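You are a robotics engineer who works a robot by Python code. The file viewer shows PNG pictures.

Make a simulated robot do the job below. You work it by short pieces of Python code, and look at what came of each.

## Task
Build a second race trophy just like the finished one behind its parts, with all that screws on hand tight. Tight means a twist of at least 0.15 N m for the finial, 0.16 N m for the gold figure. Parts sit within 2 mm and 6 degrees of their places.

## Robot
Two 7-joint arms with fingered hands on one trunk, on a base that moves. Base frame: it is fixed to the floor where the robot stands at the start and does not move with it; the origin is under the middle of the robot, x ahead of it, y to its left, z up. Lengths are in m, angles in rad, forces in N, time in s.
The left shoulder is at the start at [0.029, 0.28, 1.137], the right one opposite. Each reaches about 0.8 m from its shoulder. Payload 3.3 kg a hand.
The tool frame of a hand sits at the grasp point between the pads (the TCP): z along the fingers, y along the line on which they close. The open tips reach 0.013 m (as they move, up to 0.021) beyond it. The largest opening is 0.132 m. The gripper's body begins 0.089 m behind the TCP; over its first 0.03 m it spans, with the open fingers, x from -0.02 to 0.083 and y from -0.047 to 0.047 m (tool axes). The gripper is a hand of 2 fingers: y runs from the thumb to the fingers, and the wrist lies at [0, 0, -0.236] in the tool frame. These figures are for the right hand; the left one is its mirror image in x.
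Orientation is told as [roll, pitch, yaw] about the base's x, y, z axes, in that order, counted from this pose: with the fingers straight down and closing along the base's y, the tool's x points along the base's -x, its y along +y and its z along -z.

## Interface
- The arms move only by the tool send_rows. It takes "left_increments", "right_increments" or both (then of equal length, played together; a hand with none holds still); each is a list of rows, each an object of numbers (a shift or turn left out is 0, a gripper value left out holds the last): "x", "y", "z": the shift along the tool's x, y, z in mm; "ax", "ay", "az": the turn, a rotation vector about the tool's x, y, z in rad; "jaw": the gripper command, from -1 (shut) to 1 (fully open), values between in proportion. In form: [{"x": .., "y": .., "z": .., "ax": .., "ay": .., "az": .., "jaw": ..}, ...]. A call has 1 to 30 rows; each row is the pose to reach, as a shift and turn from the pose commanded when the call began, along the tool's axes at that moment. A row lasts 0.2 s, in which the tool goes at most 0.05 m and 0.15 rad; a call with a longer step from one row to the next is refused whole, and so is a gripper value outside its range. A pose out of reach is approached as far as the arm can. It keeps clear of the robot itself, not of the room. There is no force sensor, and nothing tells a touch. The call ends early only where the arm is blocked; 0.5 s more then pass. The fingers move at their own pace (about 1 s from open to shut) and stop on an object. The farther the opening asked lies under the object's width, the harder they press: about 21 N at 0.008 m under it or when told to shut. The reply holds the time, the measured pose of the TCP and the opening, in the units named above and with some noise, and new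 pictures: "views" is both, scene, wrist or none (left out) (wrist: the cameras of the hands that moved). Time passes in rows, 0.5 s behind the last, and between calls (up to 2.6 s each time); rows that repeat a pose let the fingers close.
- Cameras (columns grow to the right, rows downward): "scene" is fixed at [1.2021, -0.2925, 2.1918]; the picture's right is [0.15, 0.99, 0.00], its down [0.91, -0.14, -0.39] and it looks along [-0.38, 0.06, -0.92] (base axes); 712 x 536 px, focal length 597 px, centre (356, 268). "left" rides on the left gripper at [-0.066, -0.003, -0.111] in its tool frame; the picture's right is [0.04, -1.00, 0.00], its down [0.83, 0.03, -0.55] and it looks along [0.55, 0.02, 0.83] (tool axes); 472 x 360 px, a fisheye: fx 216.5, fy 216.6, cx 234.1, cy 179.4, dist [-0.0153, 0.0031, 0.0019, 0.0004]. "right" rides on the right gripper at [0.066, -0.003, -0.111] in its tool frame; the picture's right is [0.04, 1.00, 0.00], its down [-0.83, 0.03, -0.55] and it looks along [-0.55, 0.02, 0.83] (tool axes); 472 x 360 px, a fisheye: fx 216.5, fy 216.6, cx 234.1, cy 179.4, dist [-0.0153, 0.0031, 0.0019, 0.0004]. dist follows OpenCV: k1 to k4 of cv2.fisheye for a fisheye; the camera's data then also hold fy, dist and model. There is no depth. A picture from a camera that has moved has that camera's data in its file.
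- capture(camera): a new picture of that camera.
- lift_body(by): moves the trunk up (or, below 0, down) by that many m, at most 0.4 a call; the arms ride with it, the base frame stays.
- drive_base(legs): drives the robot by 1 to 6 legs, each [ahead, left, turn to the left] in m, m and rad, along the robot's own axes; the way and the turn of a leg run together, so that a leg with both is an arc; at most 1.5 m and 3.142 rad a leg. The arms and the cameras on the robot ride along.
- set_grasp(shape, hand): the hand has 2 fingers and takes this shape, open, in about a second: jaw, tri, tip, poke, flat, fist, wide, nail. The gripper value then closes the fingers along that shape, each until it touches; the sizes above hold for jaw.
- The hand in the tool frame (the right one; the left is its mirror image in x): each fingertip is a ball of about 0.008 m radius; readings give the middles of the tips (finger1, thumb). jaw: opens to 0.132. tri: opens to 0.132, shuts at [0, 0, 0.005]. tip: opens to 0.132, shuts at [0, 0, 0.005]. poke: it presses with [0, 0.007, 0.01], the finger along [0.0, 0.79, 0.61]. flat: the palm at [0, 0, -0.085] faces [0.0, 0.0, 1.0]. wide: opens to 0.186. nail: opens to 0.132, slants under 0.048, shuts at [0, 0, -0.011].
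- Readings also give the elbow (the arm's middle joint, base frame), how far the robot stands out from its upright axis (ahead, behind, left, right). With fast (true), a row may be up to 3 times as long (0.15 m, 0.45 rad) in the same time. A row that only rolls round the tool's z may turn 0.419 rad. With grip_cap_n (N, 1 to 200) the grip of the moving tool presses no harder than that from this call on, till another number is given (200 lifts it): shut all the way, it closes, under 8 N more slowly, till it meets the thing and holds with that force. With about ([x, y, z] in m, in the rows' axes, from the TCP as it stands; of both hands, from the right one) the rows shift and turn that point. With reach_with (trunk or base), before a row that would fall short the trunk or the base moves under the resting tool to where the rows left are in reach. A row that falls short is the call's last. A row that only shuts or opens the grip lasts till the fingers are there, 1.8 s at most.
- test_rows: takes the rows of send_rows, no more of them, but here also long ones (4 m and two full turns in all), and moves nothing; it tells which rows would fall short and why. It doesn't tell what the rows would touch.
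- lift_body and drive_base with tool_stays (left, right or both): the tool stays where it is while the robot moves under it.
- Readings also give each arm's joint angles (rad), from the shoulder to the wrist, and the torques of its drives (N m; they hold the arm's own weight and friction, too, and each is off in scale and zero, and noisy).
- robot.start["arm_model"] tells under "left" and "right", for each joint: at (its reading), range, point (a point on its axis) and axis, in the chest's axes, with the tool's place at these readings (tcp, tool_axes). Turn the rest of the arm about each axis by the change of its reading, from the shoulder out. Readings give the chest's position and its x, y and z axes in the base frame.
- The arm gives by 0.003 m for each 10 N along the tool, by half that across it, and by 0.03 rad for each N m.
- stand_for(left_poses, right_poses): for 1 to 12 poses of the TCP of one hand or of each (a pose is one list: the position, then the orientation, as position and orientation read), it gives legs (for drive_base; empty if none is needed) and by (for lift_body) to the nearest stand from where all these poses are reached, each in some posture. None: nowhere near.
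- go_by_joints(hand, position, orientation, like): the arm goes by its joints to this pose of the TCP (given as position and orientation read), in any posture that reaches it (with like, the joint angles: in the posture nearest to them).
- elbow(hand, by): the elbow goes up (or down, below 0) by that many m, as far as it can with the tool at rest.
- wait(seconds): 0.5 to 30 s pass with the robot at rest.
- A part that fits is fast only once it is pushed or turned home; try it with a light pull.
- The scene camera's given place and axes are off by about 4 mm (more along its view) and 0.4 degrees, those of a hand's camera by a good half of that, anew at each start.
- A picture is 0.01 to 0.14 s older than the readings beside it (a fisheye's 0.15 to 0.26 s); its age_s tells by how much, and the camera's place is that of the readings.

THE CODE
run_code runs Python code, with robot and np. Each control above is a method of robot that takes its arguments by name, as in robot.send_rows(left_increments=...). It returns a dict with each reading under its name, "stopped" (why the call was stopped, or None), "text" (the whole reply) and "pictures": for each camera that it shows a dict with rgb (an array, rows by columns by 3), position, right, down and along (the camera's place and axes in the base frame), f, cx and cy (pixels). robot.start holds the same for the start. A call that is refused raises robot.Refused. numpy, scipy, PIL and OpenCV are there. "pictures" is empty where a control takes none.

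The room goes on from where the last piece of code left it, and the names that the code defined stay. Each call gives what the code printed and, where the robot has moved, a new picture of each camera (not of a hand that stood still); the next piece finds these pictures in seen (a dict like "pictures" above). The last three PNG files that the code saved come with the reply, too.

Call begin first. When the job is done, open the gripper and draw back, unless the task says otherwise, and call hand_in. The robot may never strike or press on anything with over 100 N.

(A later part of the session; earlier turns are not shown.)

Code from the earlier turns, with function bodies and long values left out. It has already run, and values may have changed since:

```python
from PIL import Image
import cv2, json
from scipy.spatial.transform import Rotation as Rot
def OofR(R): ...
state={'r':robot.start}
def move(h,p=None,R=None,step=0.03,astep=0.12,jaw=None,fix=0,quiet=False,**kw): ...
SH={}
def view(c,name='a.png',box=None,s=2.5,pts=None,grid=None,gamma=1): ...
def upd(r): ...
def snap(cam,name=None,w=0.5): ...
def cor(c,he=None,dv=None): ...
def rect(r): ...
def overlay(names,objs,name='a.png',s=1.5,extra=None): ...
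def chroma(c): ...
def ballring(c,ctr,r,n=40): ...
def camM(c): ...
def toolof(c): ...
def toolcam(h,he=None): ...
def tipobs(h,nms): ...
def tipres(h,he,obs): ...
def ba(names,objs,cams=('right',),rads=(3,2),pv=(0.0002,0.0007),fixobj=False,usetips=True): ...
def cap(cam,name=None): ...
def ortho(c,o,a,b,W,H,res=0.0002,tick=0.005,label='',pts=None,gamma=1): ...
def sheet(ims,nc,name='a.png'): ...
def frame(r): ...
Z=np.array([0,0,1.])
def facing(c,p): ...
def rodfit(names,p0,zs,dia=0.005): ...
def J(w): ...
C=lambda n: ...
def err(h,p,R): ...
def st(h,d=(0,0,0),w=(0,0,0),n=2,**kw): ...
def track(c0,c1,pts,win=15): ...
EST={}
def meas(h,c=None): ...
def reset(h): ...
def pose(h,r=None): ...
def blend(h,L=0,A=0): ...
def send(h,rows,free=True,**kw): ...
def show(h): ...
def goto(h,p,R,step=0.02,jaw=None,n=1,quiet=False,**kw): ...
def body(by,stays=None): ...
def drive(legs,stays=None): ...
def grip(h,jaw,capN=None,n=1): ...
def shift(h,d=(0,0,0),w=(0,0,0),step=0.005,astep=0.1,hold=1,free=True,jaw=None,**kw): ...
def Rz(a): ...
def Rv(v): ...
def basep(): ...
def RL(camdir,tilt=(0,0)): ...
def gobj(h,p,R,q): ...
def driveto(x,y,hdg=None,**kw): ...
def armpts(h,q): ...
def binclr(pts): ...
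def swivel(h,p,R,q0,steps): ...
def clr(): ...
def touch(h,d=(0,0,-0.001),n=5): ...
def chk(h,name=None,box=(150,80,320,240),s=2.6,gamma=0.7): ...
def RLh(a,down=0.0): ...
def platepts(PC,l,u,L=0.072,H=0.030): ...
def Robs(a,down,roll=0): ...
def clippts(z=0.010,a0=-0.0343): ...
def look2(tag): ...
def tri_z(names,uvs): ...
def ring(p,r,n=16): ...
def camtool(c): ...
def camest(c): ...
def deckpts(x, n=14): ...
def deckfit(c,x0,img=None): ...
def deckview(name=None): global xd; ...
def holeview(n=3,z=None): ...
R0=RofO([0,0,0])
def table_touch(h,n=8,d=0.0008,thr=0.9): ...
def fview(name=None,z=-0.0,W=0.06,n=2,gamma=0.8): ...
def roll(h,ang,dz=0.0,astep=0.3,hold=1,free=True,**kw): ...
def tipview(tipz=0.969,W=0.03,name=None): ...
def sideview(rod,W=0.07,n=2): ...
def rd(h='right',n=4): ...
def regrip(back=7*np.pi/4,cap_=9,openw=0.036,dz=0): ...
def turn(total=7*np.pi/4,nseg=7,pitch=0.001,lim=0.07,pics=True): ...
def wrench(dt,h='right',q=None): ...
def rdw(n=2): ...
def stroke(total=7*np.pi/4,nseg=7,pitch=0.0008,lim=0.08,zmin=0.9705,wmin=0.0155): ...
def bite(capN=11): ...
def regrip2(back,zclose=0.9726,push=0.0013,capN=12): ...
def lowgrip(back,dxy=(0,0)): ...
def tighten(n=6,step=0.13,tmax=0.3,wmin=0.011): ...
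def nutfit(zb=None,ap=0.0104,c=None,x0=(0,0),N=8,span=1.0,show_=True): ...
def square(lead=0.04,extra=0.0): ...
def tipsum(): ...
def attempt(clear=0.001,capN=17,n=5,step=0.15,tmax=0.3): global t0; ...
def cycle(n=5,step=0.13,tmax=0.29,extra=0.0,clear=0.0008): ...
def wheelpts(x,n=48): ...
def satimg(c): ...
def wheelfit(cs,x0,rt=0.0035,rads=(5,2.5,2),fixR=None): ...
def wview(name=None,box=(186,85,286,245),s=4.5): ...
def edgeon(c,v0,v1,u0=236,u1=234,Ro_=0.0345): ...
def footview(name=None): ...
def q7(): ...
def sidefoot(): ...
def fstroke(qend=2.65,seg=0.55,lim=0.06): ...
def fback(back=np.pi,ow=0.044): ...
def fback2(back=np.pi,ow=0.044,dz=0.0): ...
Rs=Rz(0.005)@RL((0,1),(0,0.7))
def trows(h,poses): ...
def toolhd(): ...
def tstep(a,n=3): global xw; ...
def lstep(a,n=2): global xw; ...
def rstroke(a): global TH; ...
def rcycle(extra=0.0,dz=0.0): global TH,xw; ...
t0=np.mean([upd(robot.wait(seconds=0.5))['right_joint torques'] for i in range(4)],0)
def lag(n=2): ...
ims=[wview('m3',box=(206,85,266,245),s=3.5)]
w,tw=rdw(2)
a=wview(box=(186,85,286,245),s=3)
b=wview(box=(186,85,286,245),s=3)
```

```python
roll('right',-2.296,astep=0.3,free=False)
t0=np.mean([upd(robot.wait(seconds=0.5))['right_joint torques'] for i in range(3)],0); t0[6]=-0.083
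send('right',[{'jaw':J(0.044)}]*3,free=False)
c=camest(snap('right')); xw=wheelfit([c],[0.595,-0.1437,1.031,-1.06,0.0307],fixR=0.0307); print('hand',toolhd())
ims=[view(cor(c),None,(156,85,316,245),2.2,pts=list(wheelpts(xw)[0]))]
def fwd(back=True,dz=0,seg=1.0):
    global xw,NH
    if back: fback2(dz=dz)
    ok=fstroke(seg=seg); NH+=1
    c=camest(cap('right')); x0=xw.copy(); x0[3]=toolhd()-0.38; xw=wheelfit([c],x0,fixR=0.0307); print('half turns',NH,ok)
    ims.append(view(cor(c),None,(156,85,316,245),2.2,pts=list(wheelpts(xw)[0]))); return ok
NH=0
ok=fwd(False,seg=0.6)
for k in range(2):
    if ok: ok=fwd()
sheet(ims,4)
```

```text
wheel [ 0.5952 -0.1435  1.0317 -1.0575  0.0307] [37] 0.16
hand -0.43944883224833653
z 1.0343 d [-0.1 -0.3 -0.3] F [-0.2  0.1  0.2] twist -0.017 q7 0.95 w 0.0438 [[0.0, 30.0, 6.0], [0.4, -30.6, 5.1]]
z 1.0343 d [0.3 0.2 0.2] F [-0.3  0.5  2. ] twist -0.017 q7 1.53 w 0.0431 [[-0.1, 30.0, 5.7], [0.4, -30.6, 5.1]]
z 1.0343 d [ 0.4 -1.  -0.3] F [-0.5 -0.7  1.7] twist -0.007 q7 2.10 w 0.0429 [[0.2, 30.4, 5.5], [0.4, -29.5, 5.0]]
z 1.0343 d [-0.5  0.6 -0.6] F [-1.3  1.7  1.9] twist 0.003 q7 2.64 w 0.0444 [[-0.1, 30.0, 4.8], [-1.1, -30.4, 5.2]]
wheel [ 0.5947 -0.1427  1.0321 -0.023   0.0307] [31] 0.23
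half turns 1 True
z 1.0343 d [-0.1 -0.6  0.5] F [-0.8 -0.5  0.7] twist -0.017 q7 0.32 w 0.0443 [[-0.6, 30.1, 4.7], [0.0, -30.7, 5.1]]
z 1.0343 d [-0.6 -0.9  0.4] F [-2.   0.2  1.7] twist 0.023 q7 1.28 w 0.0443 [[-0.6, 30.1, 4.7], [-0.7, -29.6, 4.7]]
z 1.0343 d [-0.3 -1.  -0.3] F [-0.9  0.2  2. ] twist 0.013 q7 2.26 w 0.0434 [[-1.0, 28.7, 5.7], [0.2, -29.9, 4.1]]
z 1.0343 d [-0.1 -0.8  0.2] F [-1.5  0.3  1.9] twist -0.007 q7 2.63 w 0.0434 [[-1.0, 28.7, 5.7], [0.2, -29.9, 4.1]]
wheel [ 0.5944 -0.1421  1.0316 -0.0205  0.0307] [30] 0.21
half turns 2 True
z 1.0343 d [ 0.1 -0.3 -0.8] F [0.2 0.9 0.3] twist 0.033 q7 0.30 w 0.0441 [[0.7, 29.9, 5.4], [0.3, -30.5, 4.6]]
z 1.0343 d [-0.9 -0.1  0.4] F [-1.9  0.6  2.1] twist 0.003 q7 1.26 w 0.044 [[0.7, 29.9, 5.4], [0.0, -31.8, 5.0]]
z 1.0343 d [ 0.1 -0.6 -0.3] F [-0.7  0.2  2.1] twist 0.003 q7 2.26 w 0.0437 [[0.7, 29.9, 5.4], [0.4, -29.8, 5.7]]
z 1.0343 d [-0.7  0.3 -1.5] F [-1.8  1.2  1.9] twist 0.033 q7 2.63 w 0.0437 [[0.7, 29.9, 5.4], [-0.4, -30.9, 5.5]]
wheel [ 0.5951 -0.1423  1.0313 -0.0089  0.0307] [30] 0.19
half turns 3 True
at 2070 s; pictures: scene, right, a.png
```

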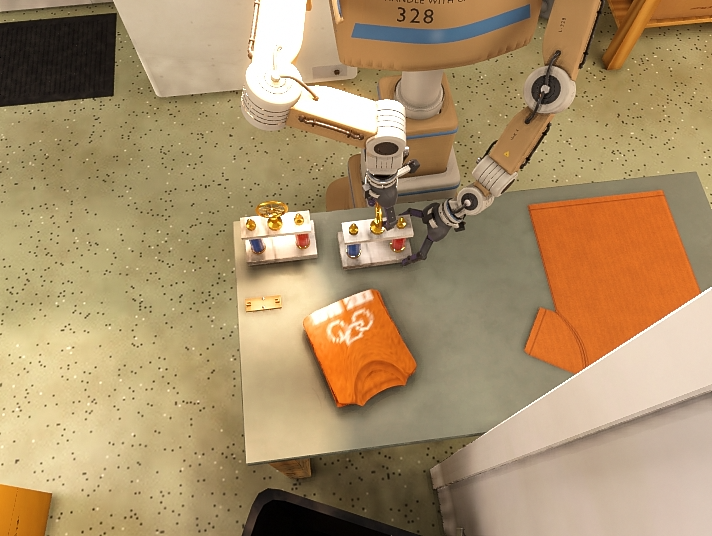

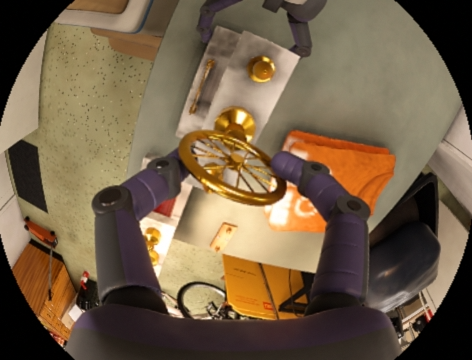

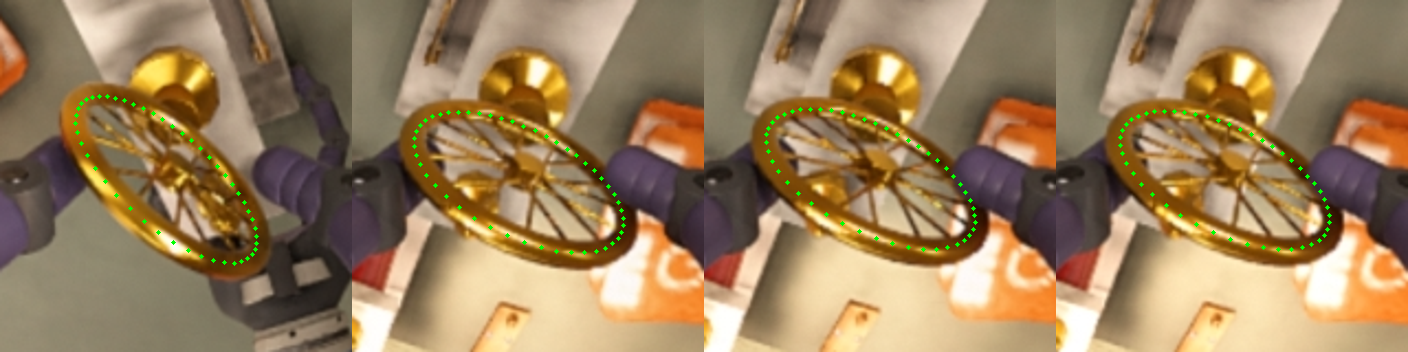

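```python
ims=[]
for k in range(4):
    ok=fwd(dz=0.0015 if k==2 else 0,seg=1.0 if k<2 else 0.4)
    if not ok: break
sheet(ims,4)
```

```text
z 1.0343 d [-0.8 -0.6 -0.2] F [-0.4 -0.5  1.1] twist -0.007 q7 0.32 w 0.0445 [[0.1, 29.6, 5.3], [-0.4, -30.2, 5.0]]
z 1.0343 d [-1.3 -0.7 -0. ] F [-2.1  0.7  1.8] twist 0.013 q7 1.27 w 0.0454 [[0.1, 29.6, 5.3], [0.2, -31.2, 5.5]]
z 1.0343 d [-0.1 -0.3 -0.1] F [-1.7  0.9  1.9] twist 0.023 q7 2.25 w 0.0455 [[0.1, 29.6, 5.3], [0.2, -31.2, 5.5]]
z 1.0343 d [-0.1 -0.2 -0.4] F [-1.1 -0.5  0.7] twist -0.017 q7 2.64 w 0.0447 [[-0.1, 30.0, 4.9], [-0.4, -31.6, 4.6]]
wheel [ 0.5944 -0.1416  1.0299 -0.0246  0.0307] [30] 0.19
half turns 4 True
z 1.0343 d [-0.4 -0.4  0.6] F [-1.1 -0.5  0.9] twist 0.023 q7 0.32 w 0.0441 [[-0.3, 30.0, 5.8], [-0.2, -30.2, 5.0]]
z 1.0343 d [ 0.4 -0.2 -0.7] F [-0.2  0.4  1.8] twist 0.023 q7 1.27 w 0.0439 [[-0.3, 30.0, 5.8], [-0.1, -30.2, 4.5]]
z 1.0343 d [-0.   0.3 -1.3] F [-0.8 -0.8  1.7] twist 0.013 q7 2.25 w 0.0432 [[-0.3, 30.0, 5.8], [0.9, -31.7, 5.2]]
z 1.0343 d [ 0.2 -1.1  0.5] F [-1.1 -0.5  2. ] twist -0.007 q7 2.65 w 0.0426 [[-0.7, 29.8, 5.7], [0.9, -31.7, 5.2]]
wheel [ 0.5941 -0.1417  1.0296 -0.0261  0.0307] [30] 0.27
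half turns 5 True
z 1.0328 d [ 0.3 -0.9  0.2] F [ 0.2 -1.  -0.2] twist 0.003 q7 -0.24 w 0.0444 [[0.4, 30.1, 5.1], [-0.2, -30.6, 4.8]]
z 1.0328 d [-1.  -0.9  0.6] F [-1.1 -0.8  0.8] twist 0.003 q7 0.13 w 0.0454 [[0.4, 30.1, 5.1], [0.1, -31.0, 4.6]]
z 1.0328 d [-0.7 -0.5 -0.2] F [-1.1 -0.1  0.4] twist 0.003 q7 0.52 w 0.046 [[0.4, 30.1, 5.1], [-0.2, -30.6, 4.0]]
z 1.0328 d [-0.  -0.4 -0.2] F [-1.4  0.6  0.7] twist 0.013 q7 0.90 w 0.0453 [[0.4, 30.1, 5.1], [0.1, -31.5, 2.7]]
z 1.0328 d [-0.  -0.2 -0.8] F [-1.7  0.7  0.6] twist 0.003 q7 1.28 w 0.0442 [[0.4, 30.1, 5.1], [-0.1, -30.3, 4.2]]
z 1.0328 d [ 0.4 -0.4 -0.3] F [-0.5  0.2  1.1] twist 0.023 q7 1.67 w 0.043 [[0.4, 30.1, 5.1], [0.0, -30.9, 4.8]]
z 1.0328 d [ 0.1 -1.5  0. ] F [-0.7 -0.5  2.8] twist -0.007 q7 2.06 w 0.0451 [[0.4, 30.1, 5.1], [0.2, -31.1, 3.9]]
z 1.0328 d [ 0.5 -0.4  0.2] F [-0.4  1.1  1.2] twist 0.043 q7 2.47 w 0.0433 [[0.4, 30.1, 5.1], [-0.4, -30.1, 4.5]]
z 1.0328 d [ 0.5 -0.7  0.3] F [-1.4  0.8  2.4] twist 0.033 q7 2.64 w 0.0449 [[0.4, 30.1, 5.1], [0.5, -31.8, 5.4]]
wheel [ 0.5944 -0.1423  1.0297 -0.018   0.0307] [30] 0.21
half turns 6 True
z 1.0328 d [ 0.4 -0.7 -1. ] F [-0.3 -0.2 -0.6] twist -0.007 q7 -0.25 w 0.0448 [[-0.3, 29.2, 4.4], [-0.1, -30.7, 5.1]]
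z 1.0328 d [ 1.2 -0.6  0.4] F [-0.2  0.5  1. ] twist 0.003 q7 0.12 w 0.0427 [[0.3, 29.4, 5.6], [-0.1, -30.7, 5.1]]
z 1.0328 d [-0.4 -1.1 -0.2] F [-1.1  0.4  0.7] twist 0.023 q7 0.51 w 0.0434 [[0.3, 29.4, 5.6], [-0.1, -30.7, 5.1]]
z 1.0328 d [ 0.1 -0.   0.5] F [-0.1  0.2  0.6] twist 0.023 q7 0.89 w 0.0432 [[-0.3, 30.1, 5.9], [-0.1, -30.7, 5.1]]
z 1.0328 d [ 0.8 -1.3 -0.6] F [-1.6  0.3  1.2] twist -0.007 q7 1.27 w 0.0441 [[0.4, 30.2, 5.2], [0.3, -30.7, 5.2]]
z 1.0328 d [ 0.7 -0.4 -0.3] F [0.  0.4 2. ] twist 0.023 q7 1.65 w 0.0442 [[0.4, 30.2, 5.2], [0.2, -30.8, 5.3]]
z 1.0328 d [-0.7 -1.3  0.2] F [-1.9  0.2  2.3] twist 0.033 q7 2.06 w 0.0429 [[-0.8, 29.9, 6.1], [0.2, -30.8, 5.3]]
z 1.0328 d [-0.1 -0.9  0.5] F [-1.   0.8  2.7] twist 0.033 q7 2.44 w 0.0434 [[-0.5, 30.3, 4.9], [0.2, -29.3, 5.4]]
z 1.0328 d [-0.7 -0.6  1.6] F [-1.5  0.3  1.9] twist 0.033 q7 2.67 w 0.0452 [[-0.4, 29.7, 4.9], [0.1, -30.2, 4.0]]
wheel [ 0.5949 -0.1421  1.0279 -0.0303  0.0307] [30] 0.21
half turns 7 True
at 2144 s; pictures: scene, a.png
```

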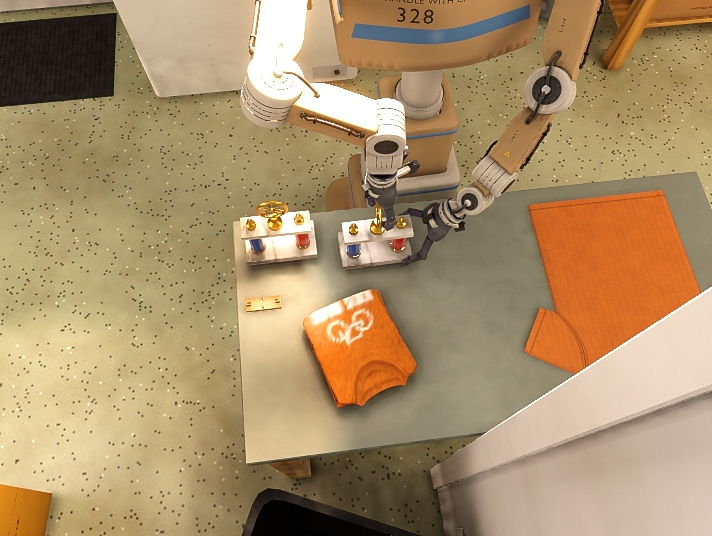

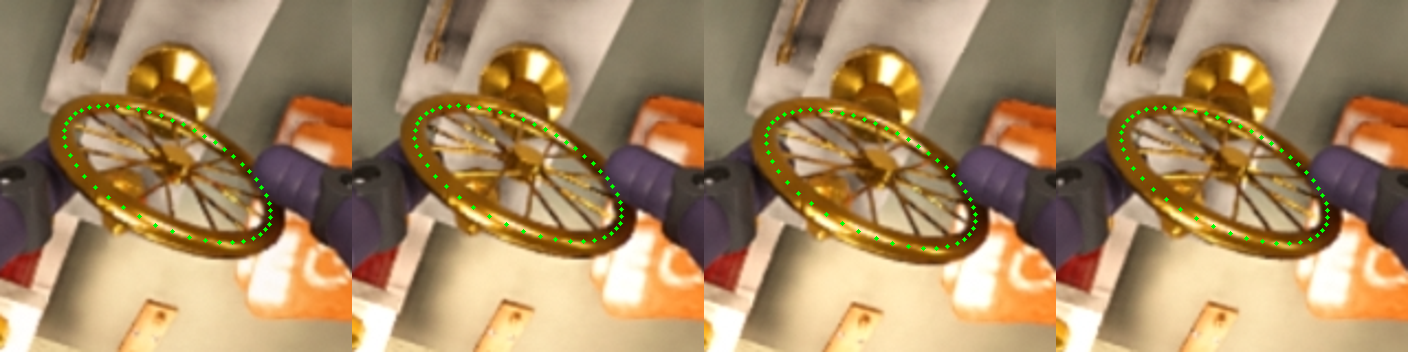

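```python
fback2()
def toolhd(ref=None):
    yv=EST['right'][1][:,1]; h=np.arctan2(yv[1],yv[0]); ref=xw[3]+0.36 if ref is None else ref
    return (h-ref+np.pi/2)%np.pi-np.pi/2+ref
LOG=[]
for a in (0.6,0.3,0.15,0.12,0.12):
    c=tstep(a,n=3)
    if LOG[-1][2]>0.15: break
view(cor(c),'a.png',(156,85,316,245),4,pts=list(wheelpts(xw)[0]))
```

```text
z 1.0328 d [ 0.1 -0.6 -0.8] F [-0.3  0.3 -0.3] twist 0.020 q7 -0.04 w 0.0445 [[0.1, 29.4, 5.4], [-0.5, -30.8, 5.2]]
wheel [ 0.5957 -0.1443  1.0294 -0.3814  0.0307] [32] 0.31
   hand -0.013 wheel -0.381 twist 0.020
z 1.0328 d [-0.1 -0.3  0.1] F [0.5 0.3 1.2] twist 0.023 q7 0.23 w 0.0438 [[0.1, 29.4, 5.4], [-0.5, -30.8, 5.2]]
wheel [ 0.5947 -0.144   1.0285 -0.6893  0.0307] [32] 0.2
   hand -0.313 wheel -0.689 twist 0.023
z 1.0328 d [0.8 0.4 0.4] F [0.2 0.8 1.5] twist 0.023 q7 0.37 w 0.0445 [[0.1, 29.4, 5.4], [-0.5, -30.8, 5.2]]
wheel [ 0.5942 -0.1439  1.0284 -0.8389  0.0307] [32] 0.17
   hand -0.463 wheel -0.839 twist 0.023
z 1.0328 d [ 0.3 -0.7 -0. ] F [-0.4 -0.1  0.6] twist 0.033 q7 0.50 w 0.0441 [[0.3, 30.3, 4.6], [0.3, -30.4, 5.7]]
wheel [ 0.5945 -0.1435  1.029  -0.9594  0.0307] [31] 0.15
   hand -0.583 wheel -0.959 twist 0.033
z 1.0328 d [-0.4 -0.1  0.3] F [-1.2 -0.2  1.2] twist 0.036 q7 0.61 w 0.0443 [[0.3, 30.3, 4.6], [0.3, -30.4, 5.7]]
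wheel [ 0.5948 -0.1436  1.0287 -1.0757  0.0307] [30] 0.14
   hand -0.703 wheel -1.076 twist 0.036
at 2167 s; pictures: scene, right, a.png
```

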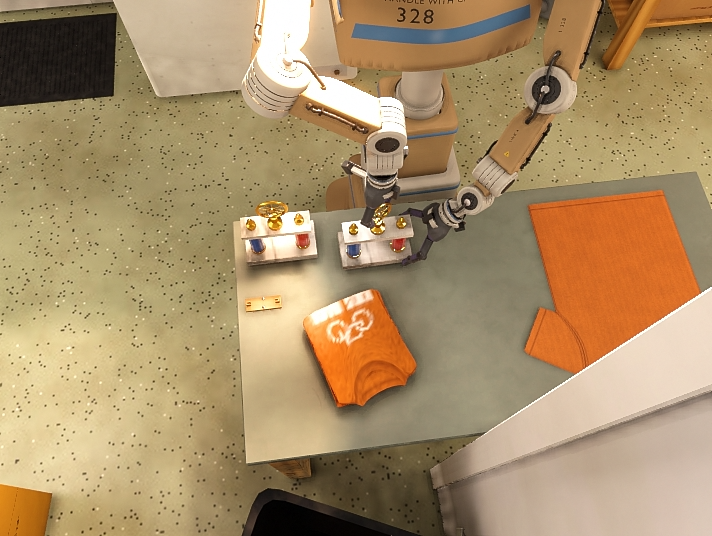

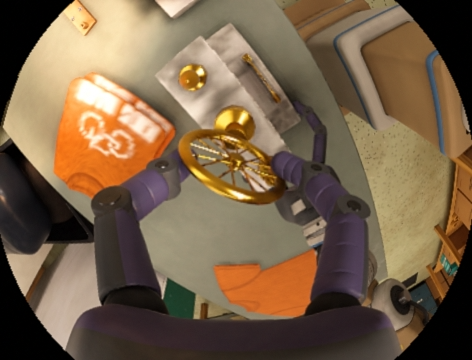

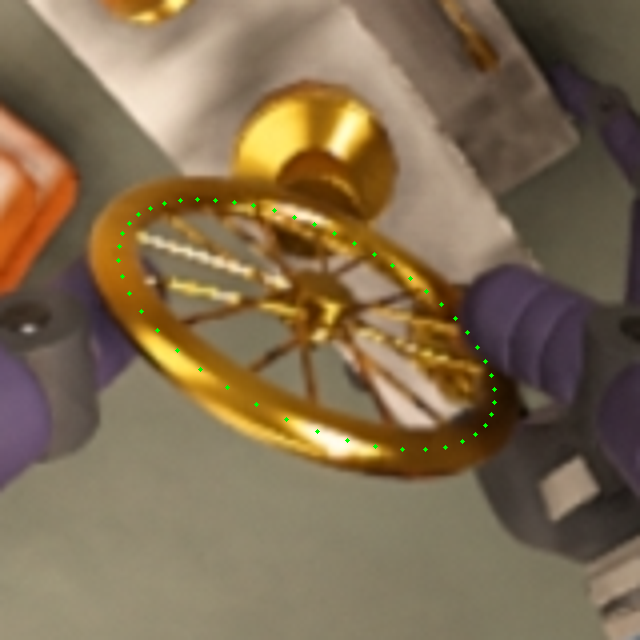

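```python
for a in (0.12,0.12,0.12,0.1):
    c=tstep(a,n=4)
    if LOG[-1][2]>0.24: break
view(cor(c),'a.png',(156,85,316,245),4,pts=list(wheelpts(xw)[0]))
```

```text
z 1.0328 d [ 1.  -0.2 -0.7] F [0.1 0.7 0.6] twist 0.058 q7 0.72 w 0.0442 [[0.4, 30.4, 4.9], [-0.2, -30.4, 4.5]]
wheel [ 0.5942 -0.1435  1.0295 -1.1897  0.0307] [28] 0.14
   hand -0.823 wheel -1.190 twist 0.058
z 1.0328 d [ 0.7 -0.4 -0.7] F [-0.7 -0.4  1.6] twist 0.113 q7 0.84 w 0.0447 [[0.1, 29.3, 5.4], [0.4, -31.4, 3.7]]
wheel [ 0.5945 -0.1431  1.0288 -1.2903  0.0307] [29] 0.2
   hand -0.943 wheel -1.290 twist 0.113
z 1.0328 d [-0.6 -1.1 -0.2] F [-2.4  1.6  1.5] twist 0.180 q7 0.95 w 0.0449 [[0.2, 30.2, 5.2], [-0.2, -30.5, 4.5]]
wheel [ 0.5947 -0.1436  1.0288 -1.3994  0.0307] [32] 0.25
   hand -1.063 wheel -1.399 twist 0.180
z 1.0328 d [-0.3 -0.7 -0.8] F [-2.8  1.8  1.4] twist 0.223 q7 1.04 w 0.044 [[0.2, 30.2, 5.2], [-0.1, -30.8, 5.4]]
wheel [ 0.5948 -0.1436  1.029  -1.4944  0.0307] [29] 0.18
   hand -1.163 wheel -1.494 twist 0.223
at 2179 s; pictures: scene, right, a.png
```

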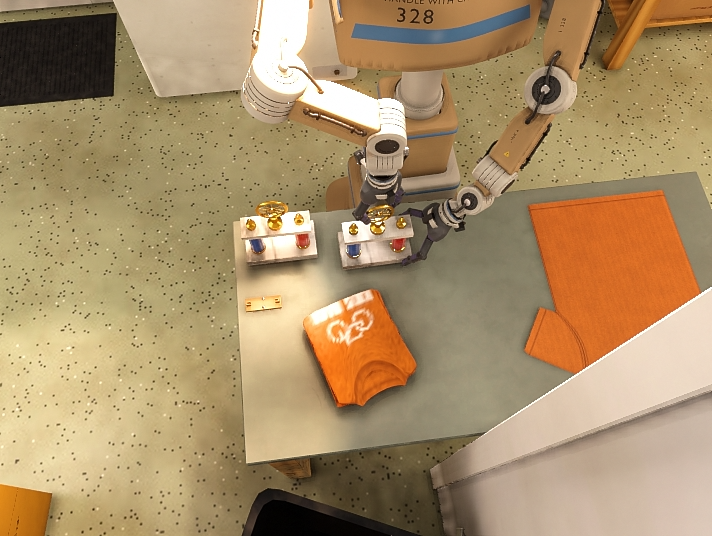

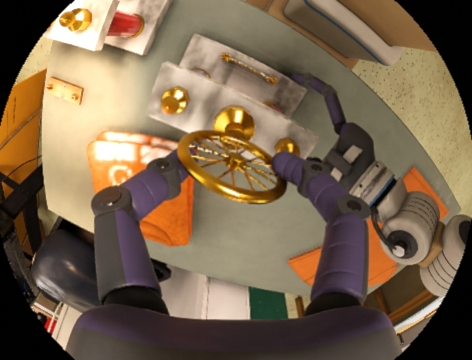

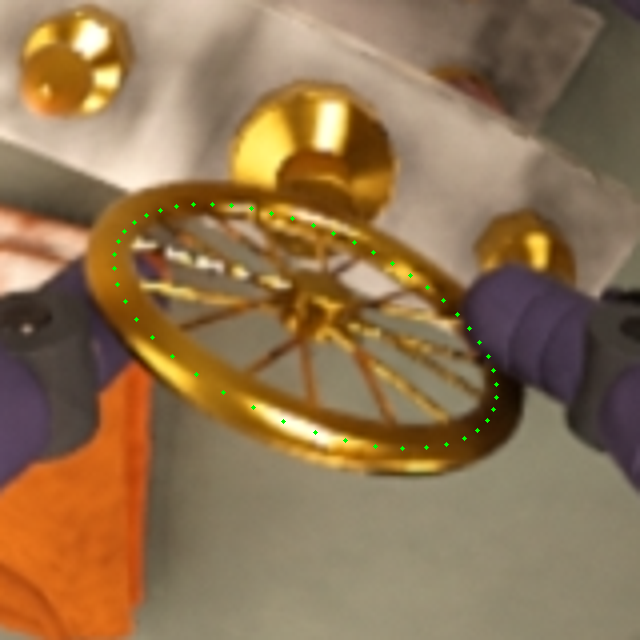

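```python
c=tstep(0.08,n=5)
roll('right',-0.25,astep=0.1,free=False)
send('right',[{'jaw':J(0.09)}]*3,free=False)
rdw(5)
c=camest(snap('right')); xw=wheelfit([c],xw,fixR=0.0307)
# look edge-on, along the wheel's plane
yaw_now=OofR(EST['right'][1])[2]; print(yaw_now)
roll('right',yaw_now-np.pi/2 if yaw_now>0 else yaw_now+2*np.pi-np.pi/2,astep=0.2,free=False); show('right')
c=camest(snap('right','n0'))
im=ortho(c,(0.595,-0.1438,0.958),(0,1,0),(-1,0,0),0.2,0.1,res=0.00025)
Image.fromarray(im).save('b.png')
view(c,'a.png',(176,20,296,245),4,grid=10,gamma=0.9)
```

```text
z 1.0328 d [-0.2 -0.5 -0.3] F [-2.8  1.3  2.2] twist 0.297 q7 1.13 w 0.043 [[0.2, 30.2, 5.2], [-0.6, -30.1, 4.8]]
wheel [ 0.5946 -0.1435  1.0289 -1.5682  0.0307] [30] 0.2
   hand -1.243 wheel -1.568 twist 0.297
z 1.0328 d [-0.4 -1.   0. ] F [-0.6  0.3  0.9] twist -0.003 q7 0.89 w 0.0891 [[0.5, 52.7, 4.8], [0.2, -53.2, 4.7]]
wheel [ 0.5945 -0.1432  1.0285 -1.5649  0.0307] [36] 0.19
0.5774960538725479
right t 2189.7 est [ 0.5953 -0.1431  1.0328] [ 0.001 -0.001  1.571] meas-est [ 0.3  0.8 -0.4] [ 0. -2.  0.] w 0.0891 q [ 1.76  0.24 -2.17  1.8  -1.    0.06 -0.05]
at 2190 s; pictures: scene, right, b.png, a.png
```

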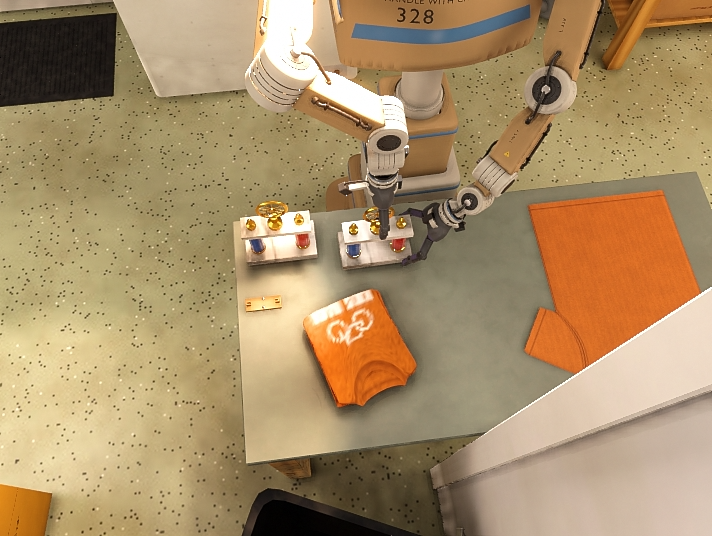

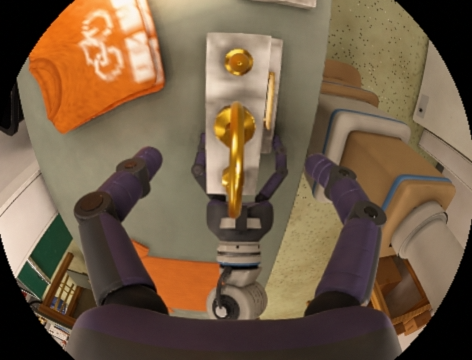

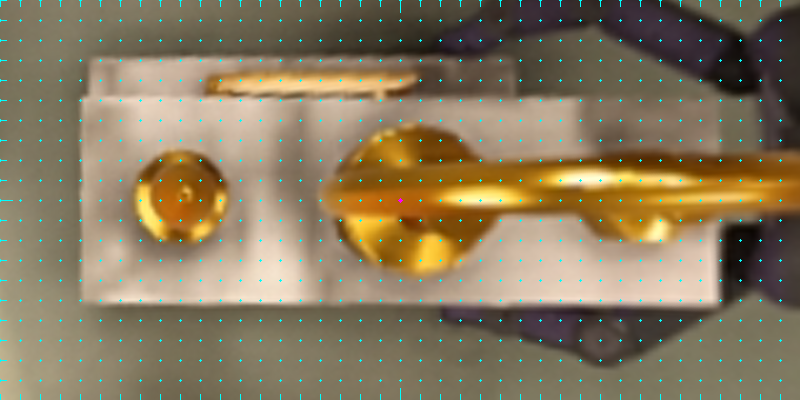

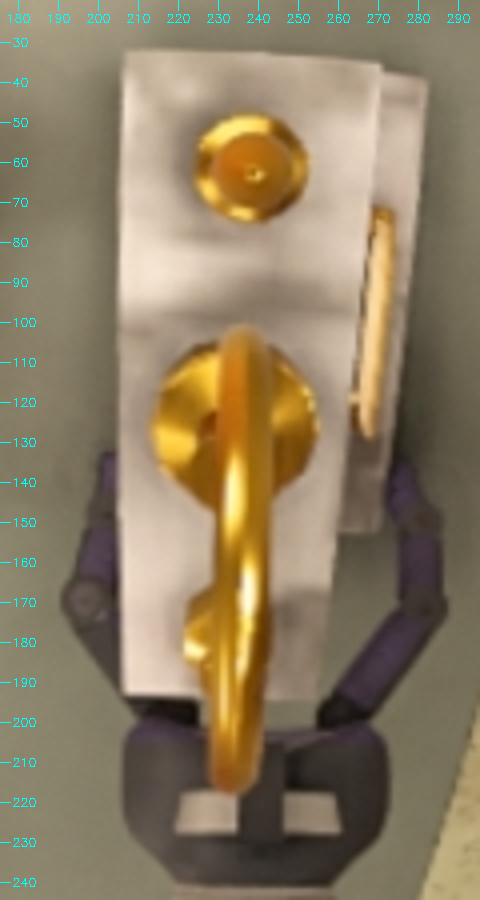

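```python
shift('right',(0,0,0.08),step=0.01)
grip('left',J(0.11),n=2); grip('left',1,n=2)
shift('left',(0,0.045,0.025),step=0.008)
move('left',(0.58,0.06,0.95),Rs,step=0.015)
move('left',(0.56,0.22,1.08),Rs,step=0.025)
show('right'); print(state['r']['chest position'])
```

```text
width 0.1106 [[0.0007, 0.0631, 0.0043], [0.0, -0.0644, 0.0048]]
width 0.1315 [[0.0013, 0.0744, 0.0047], [-0.0003, -0.0748, 0.0051]]
left t 2200.0 est [0.5801 0.0602 0.95  ] [0.    0.7   1.575] meas-est [ 0.1  0.3 -0. ] [ 1.  0. -3.] w 0.1315 q [ 1.28  0.42 -2.12  1.58 -0.27  0.05 -0.51]
left t 2202.3 est [0.5601 0.2213 1.0796] [-0.     0.7    1.575] meas-est [ 0.1  0.7 -0.2] [-2. -2. -1.] w 0.1315 q [ 1.7   1.04 -2.14  2.04 -0.55  0.27 -0.6 ]
right t 2202.3 est [ 0.5952 -0.1432  1.1128] [ 0.    -0.001  1.57 ] meas-est [ 0.4  2.  -0.1] [-3. -2. -3.] w 0.0891 q [ 1.97  0.29 -2.08  1.9  -1.09  0.24  0.  ]
[0.2395, 0.0237, 1.4038]
at 2202 s; pictures: scene, right, left
```

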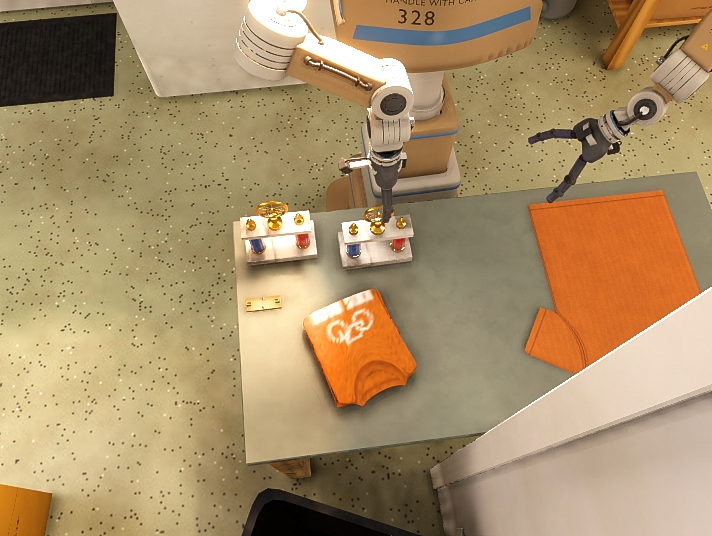

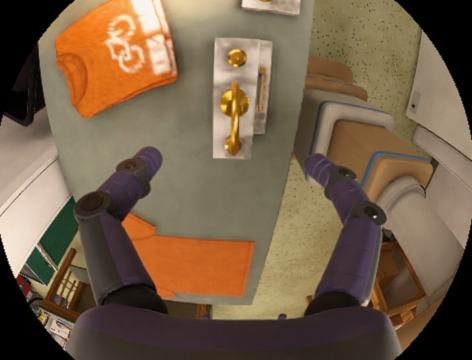

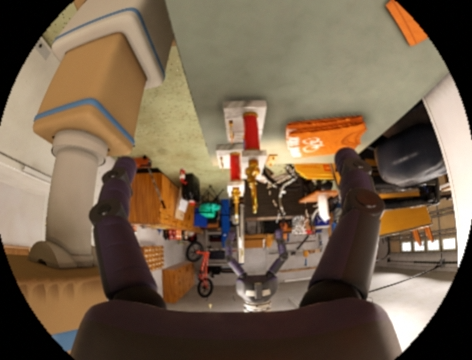

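```python
shift('right',(0,0,0.05),step=0.02)
move('right',(0.595,-0.15,1.17),R0,step=0.02,jaw=1)
driveto(0.0,0.0,0)
show('right'); show('left')
Rv=Rot.from_rotvec([0,-0.5,0]).as_matrix()@R0; print(np.round(Rv,2))
trows('right',[((0.42,-0.144,1.05),Rv),((0.44,-0.144,0.99),Rv),((0.40,-0.144,0.99),Rv),((0.40,-0.3735,0.99),Rv)]);
```

```text
right t 2207.2 est [ 0.5944 -0.151   1.1698] [-0.001  0.001 -0.   ] meas-est [-0.1 -0.2 -0. ] [-1.  1. -0.] w 0.1319 q [ 2.04  0.37 -1.92  1.92 -1.26  0.35  1.53]
base [-0.0011, 0.0014, -0.006] chest [0.005, 0.0035, 1.4032]
right t 2210.2 est [ 0.3582 -0.1732  1.1705] [-0.004 -0.001 -0.003] meas-est [0. 0. 0.] [0. 0. 0.] w 0.1319 q [ 2.04  0.36 -1.92  1.92 -1.26  0.35  1.54]
left t 2210.2 est [0.3269 0.1989 1.0789] [-0.001  0.703  1.567] meas-est [0. 0. 0.] [0. 0. 0.] w 0.1315 q [ 1.7   1.04 -2.14  2.03 -0.55  0.27 -0.6 ]
[[-0.88  0.    0.48]
 [ 0.    1.    0.  ]
 [-0.48  0.   -0.88]]
every row is in reach
right fingertips at the last pose, as now bent (base frame): [[0.403, -0.3, 0.985], [0.403, -0.449, 0.985]]
at 2210 s; pictures: scene, right, left
```

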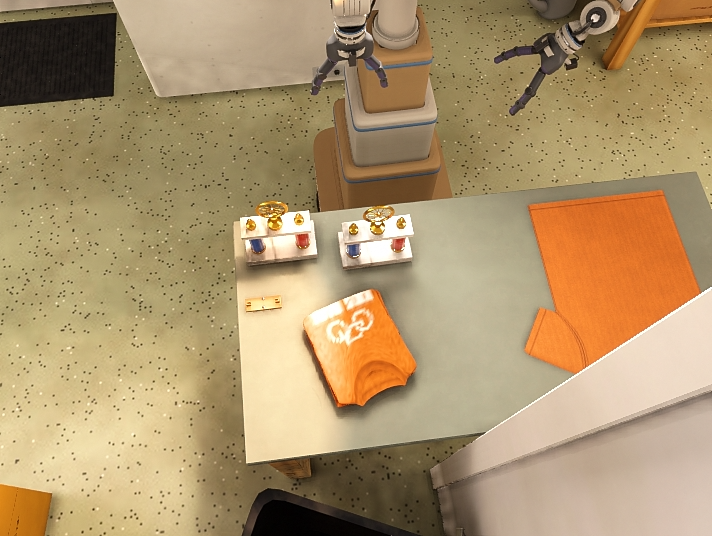

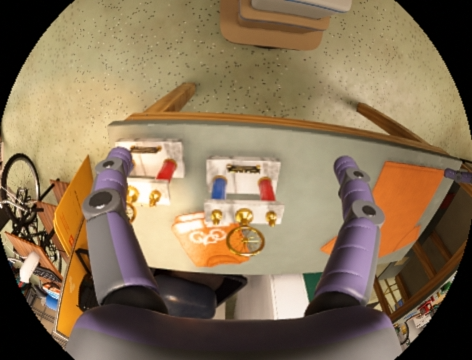

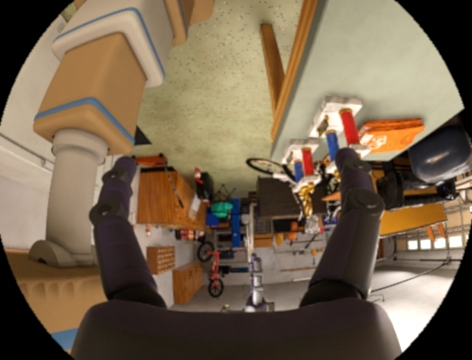

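```python
Rv=lambda v: Rot.from_rotvec(np.asarray(v,float)).as_matrix()
Rf_=Rv([0,-0.7,0])@R0
trows('right',[((0.40,-0.144,1.05),Rf_),((0.47,-0.144,0.93),Rf_),((0.40,-0.144,0.95),Rf_),((0.40,-0.3735,0.95),Rf_),((0.426,-0.3735,0.93),Rf_)]);
move('right',(0.40,-0.144,1.05),Rf_,step=0.02)
goto('right',(0.47,-0.144,0.93),Rf_,step=0.015)
upd(robot.wait(seconds=0.5)); cn=[camest(cap('right')) for i in range(3)]
move('right',(0.40,-0.144,0.95),Rf_,step=0.02,quiet=True)
move('right',(0.40,-0.3735,0.95),Rf_,step=0.025,quiet=True)
goto('right',(0.426,-0.3735,0.93),Rf_,step=0.015)
upd(robot.wait(seconds=0.5)); cm=[camest(cap('right')) for i in range(3)]
a=ortho(cn,(0.595,-0.1438,0.945),(0,-1,0),Z,0.2,0.28,res=0.0003,tick=0.01,label='new'); b=ortho(cm,(0.551,-0.3735,0.945),(0,-1,0),Z,0.2,0.28,res=0.0003,tick=0.01,label='model')
sheet([a,b],2,'a.png')
```

```text
every row is in reach
right fingertips at the last pose, as now bent (base frame): [[0.43, -0.299, 0.926], [0.43, -0.448, 0.926]]
right t 2212.1 est [ 0.3999 -0.1433  1.0497] [-0.002 -0.702  0.   ] meas-est [-0.   0.3 -0.1] [-1. -2. -1.] w 0.1319 q [ 1.72 -0.04 -2.27  2.12 -1.31 -0.82  2.25]
right t 2215.0 est [ 0.4703 -0.1443  0.9297] [ 0.001 -0.7   -0.001] meas-est [ 0.4 -0.5 -0.4] [ 1.  0. -2.] w 0.1319 q [ 1.31  0.19 -2.22  1.54 -0.62 -0.92  1.2 ]
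right t 2221.4 est [ 0.426  -0.3733  0.9301] [ 0.001 -0.7   -0.001] meas-est [-0.   0.4  0.3] [ 2.  1. -1.] w 0.1319 q [ 1.24  0.98 -2.32  1.78  0.14 -0.7   0.3 ]
at 2222 s; pictures: scene, right, a.png
```

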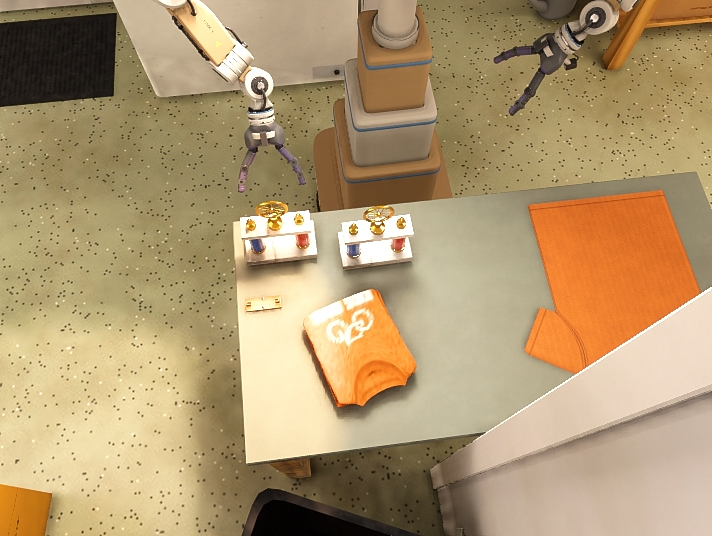

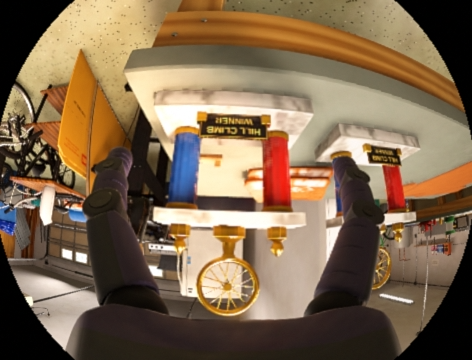

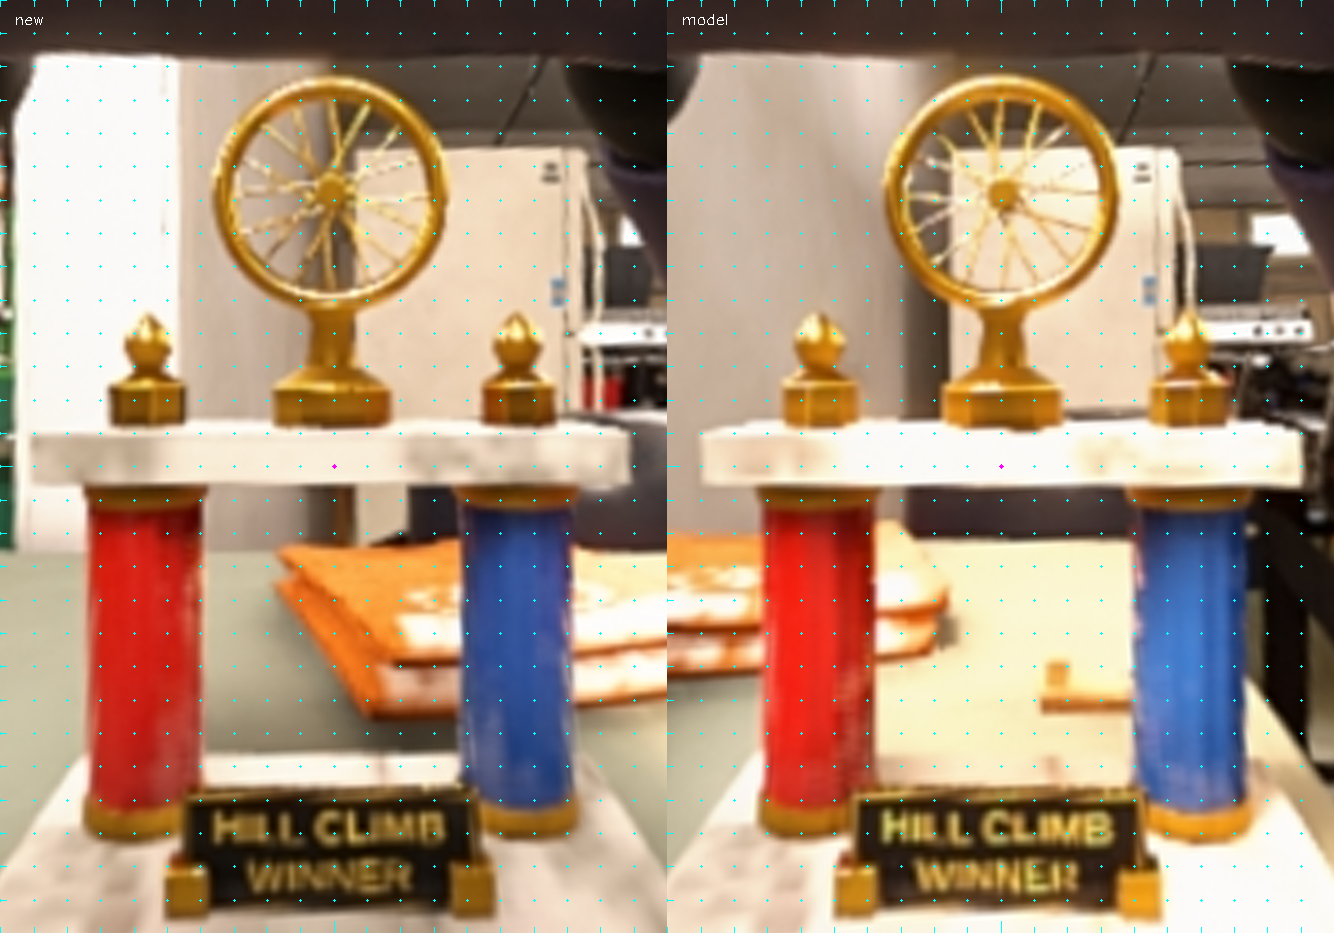

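```python
Rw=Rv([0,-0.9,0])@R0
def closeup(hub):
    move('right',(hub[0]-0.11,hub[1],1.04),Rw,step=0.02,quiet=True)
    goto('right',(hub[0]-0.04,hub[1],1.035),Rw,step=0.012)
    upd(robot.wait(seconds=0.5)); cs=[camest(cap('right')) for i in range(4)]
    move('right',(hub[0]-0.11,hub[1],1.04),Rw,step=0.02,quiet=True)
    return cs
move('right',(0.41,-0.3735,1.0),Rf_,step=0.02,quiet=True)
wm=closeup((0.551,-0.3735))
move('right',(0.441,-0.144,1.04),Rw,step=0.025,quiet=True)
wn=closeup((0.595,-0.1438))
a=ortho(wn,(0.595,-0.1438,1.015),(0,-1,0),Z,0.085,0.12,res=0.000125,tick=0,label='new'); b=ortho(wm,(0.551,-0.3735,1.015),(0,-1,0),Z,0.085,0.12,res=0.000125,tick=0,label='model')
sheet([a,b],2,'a.png')
```

```text
right t 2226.3 est [ 0.5107 -0.3734  1.0352] [-0.001 -0.9    0.   ] meas-est [-0.7  0.3  0.5] [-2.  1. -1.] w 0.1319 q [ 1.31  1.08 -2.03  1.84  0.01 -0.72  0.2 ]
right t 2234.3 est [ 0.555  -0.1439  1.035 ] [ 0.  -0.9 -0. ] meas-est [ 0.1 -0.3 -0.1] [ 1.  2. -2.] w 0.1319 q [ 0.78  0.41 -1.25  1.6  -0.03 -1.17 -0.27]
at 2236 s; pictures: scene, right, a.png
```

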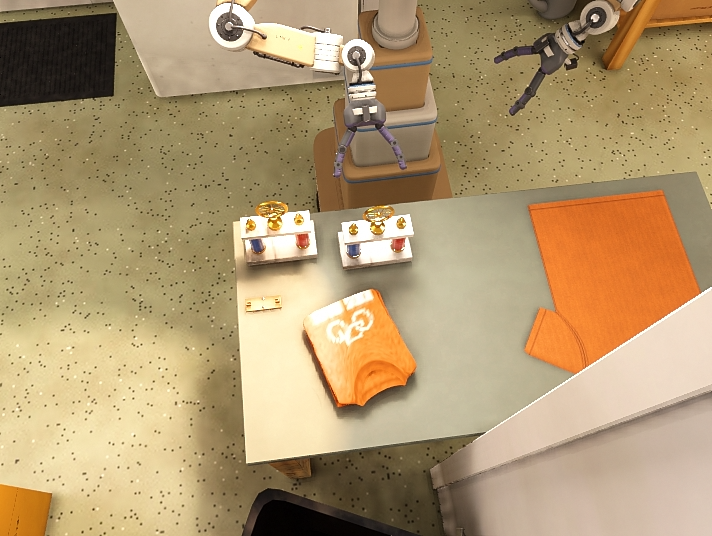

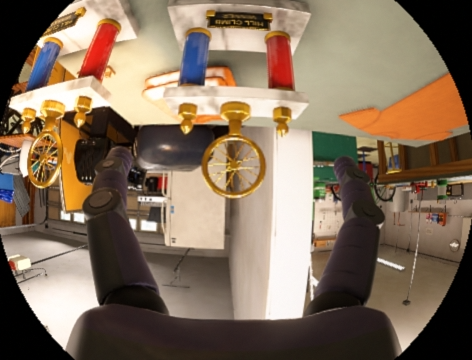

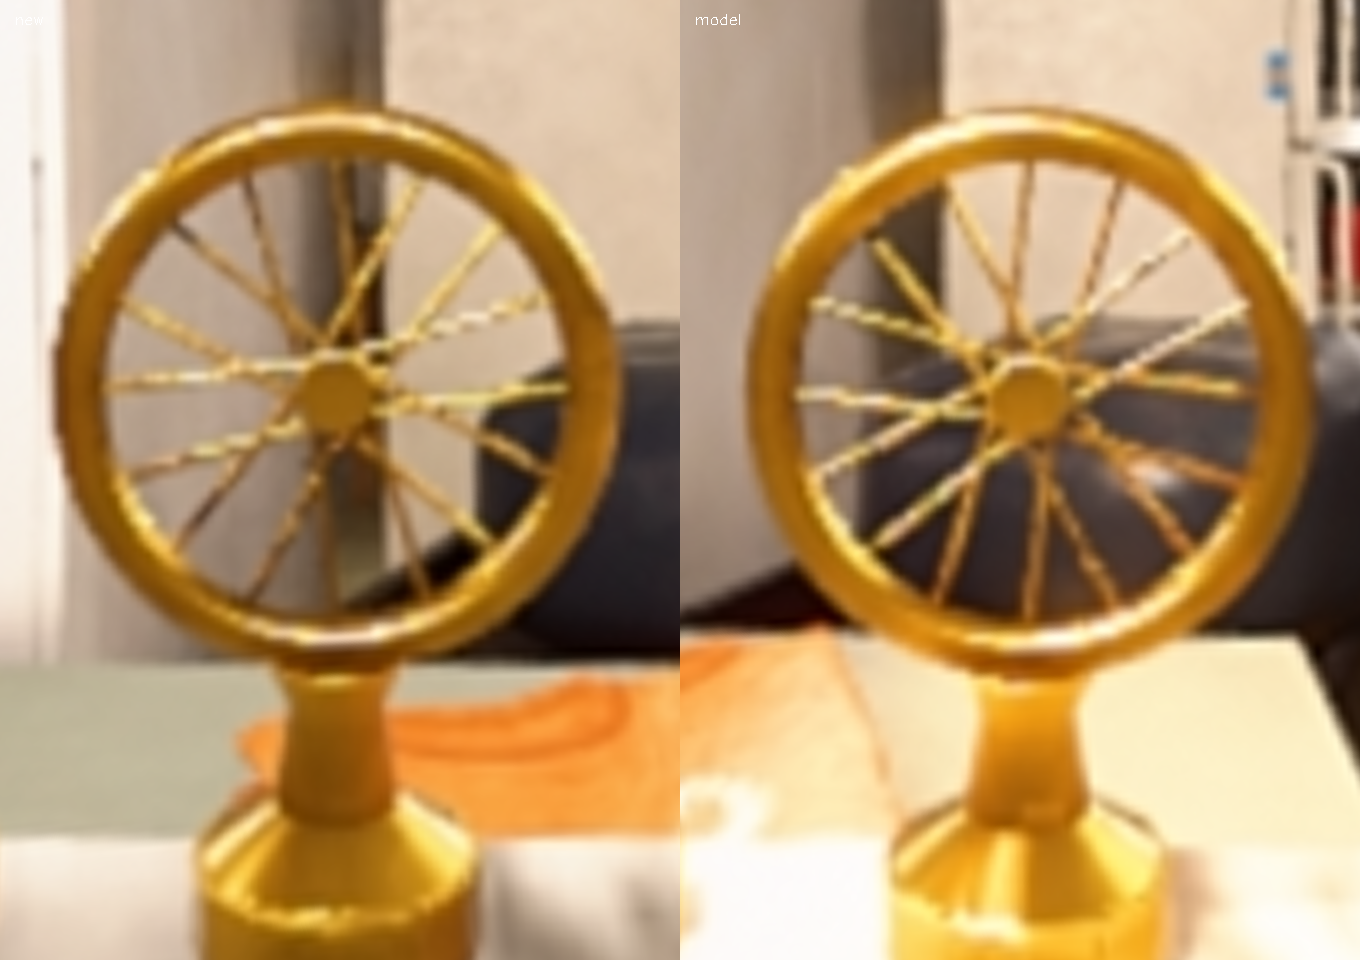

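```python
move('right',(0.40,-0.16,1.12),Rv([0,-0.45,0])@R0,step=0.02)
move('right',(0.36,-0.17,1.17),R0,step=0.02)
print(state['r']['right_elbow'],state['r']['chest position'])
```

```text
right t 2239.2 est [ 0.3995 -0.1599  1.1201] [-0.    -0.451  0.   ] meas-est [-0.4  0.1  0.1] [-1. -7.  1.] w 0.1319 q [ 1.92  0.28 -2.01  2.17 -1.23 -0.35  1.85]
right t 2240.4 est [ 0.3604 -0.1694  1.1692] [-0.    -0.     0.001] meas-est [ 0.4  0.5 -0.7] [-1. -1.  2.] w 0.1319 q [ 2.08  0.34 -1.97  1.91 -1.2   0.37  1.54]
[0.274, -0.352, 1.5325] [0.0055, 0.003, 1.4015]
at 2240 s; pictures: scene, right
```

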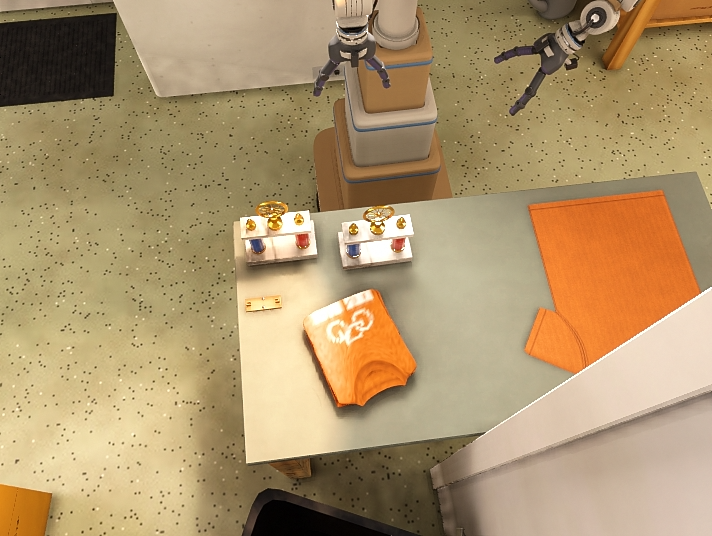

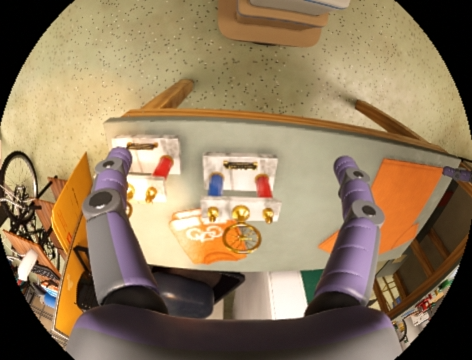

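```python
driveto(0.235,0.022,0)
show('right'); show('left')
move('left',(0.58,0.08,0.96),Rs,step=0.02)
goto('left',(0.581,-0.02,0.875),Rs,step=0.012)
goto('left',(0.581,-0.045,0.85),Rs,step=0.008)
c=camest(snap('left'))
bc=np.array([0.581,-0.144,0.8215+0.022])
pts=[bc+np.array([sx*0.047,sy*0.087,dz]) for sx in(-1,1) for sy in(1,) for dz in (0,-0.022)]
view(cor(c),'a.png',(100,60,372,260),3.5,pts=pts); print(state['r']['chest position'])
```

```text
base [0.2382, 0.0229, -0.0] chest [0.2408, 0.0228, 1.4007]
right t 2243.7 est [ 0.5981 -0.1471  1.1683] [-0.004 -0.001  0.007] meas-est [0. 0. 0.] [0. 0. 0.] w 0.1319 q [ 2.08  0.34 -1.97  1.91 -1.21  0.37  1.54]
left t 2243.7 est [0.5622 0.2197 1.0793] [-0.002  0.703  1.573] meas-est [0. 0. 0.] [0. 0. 0.] w 0.1315 q [ 1.69  1.05 -2.13  2.03 -0.56  0.27 -0.6 ]
left t 2246.2 est [0.5793 0.0796 0.9595] [-0.     0.701  1.574] meas-est [-0.3 -0.2 -0.2] [-1. -0. -2.] w 0.1315 q [ 1.29  0.51 -2.08  1.66 -0.32  0.04 -0.54]
left t 2250.0 est [ 0.5813 -0.0202  0.8748] [-0.001  0.7    1.574] meas-est [ 0.5 -0.4 -0.4] [-1. -2. -2.] w 0.1315 q [ 1.04  0.11 -2.06  1.12 -0.26  0.11 -0.57]
left t 2252.3 est [ 0.5813 -0.0451  0.8499] [0.    0.7   1.577] meas-est [ 0.8 -0.2 -0.3] [-1.  1.  4.] w 0.1315 q [ 0.96 -0.02 -2.06  0.89 -0.25  0.18 -0.58]
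[0.2404, 0.0214, 1.4026]
at 2253 s; pictures: scene, right, left, a.png
```

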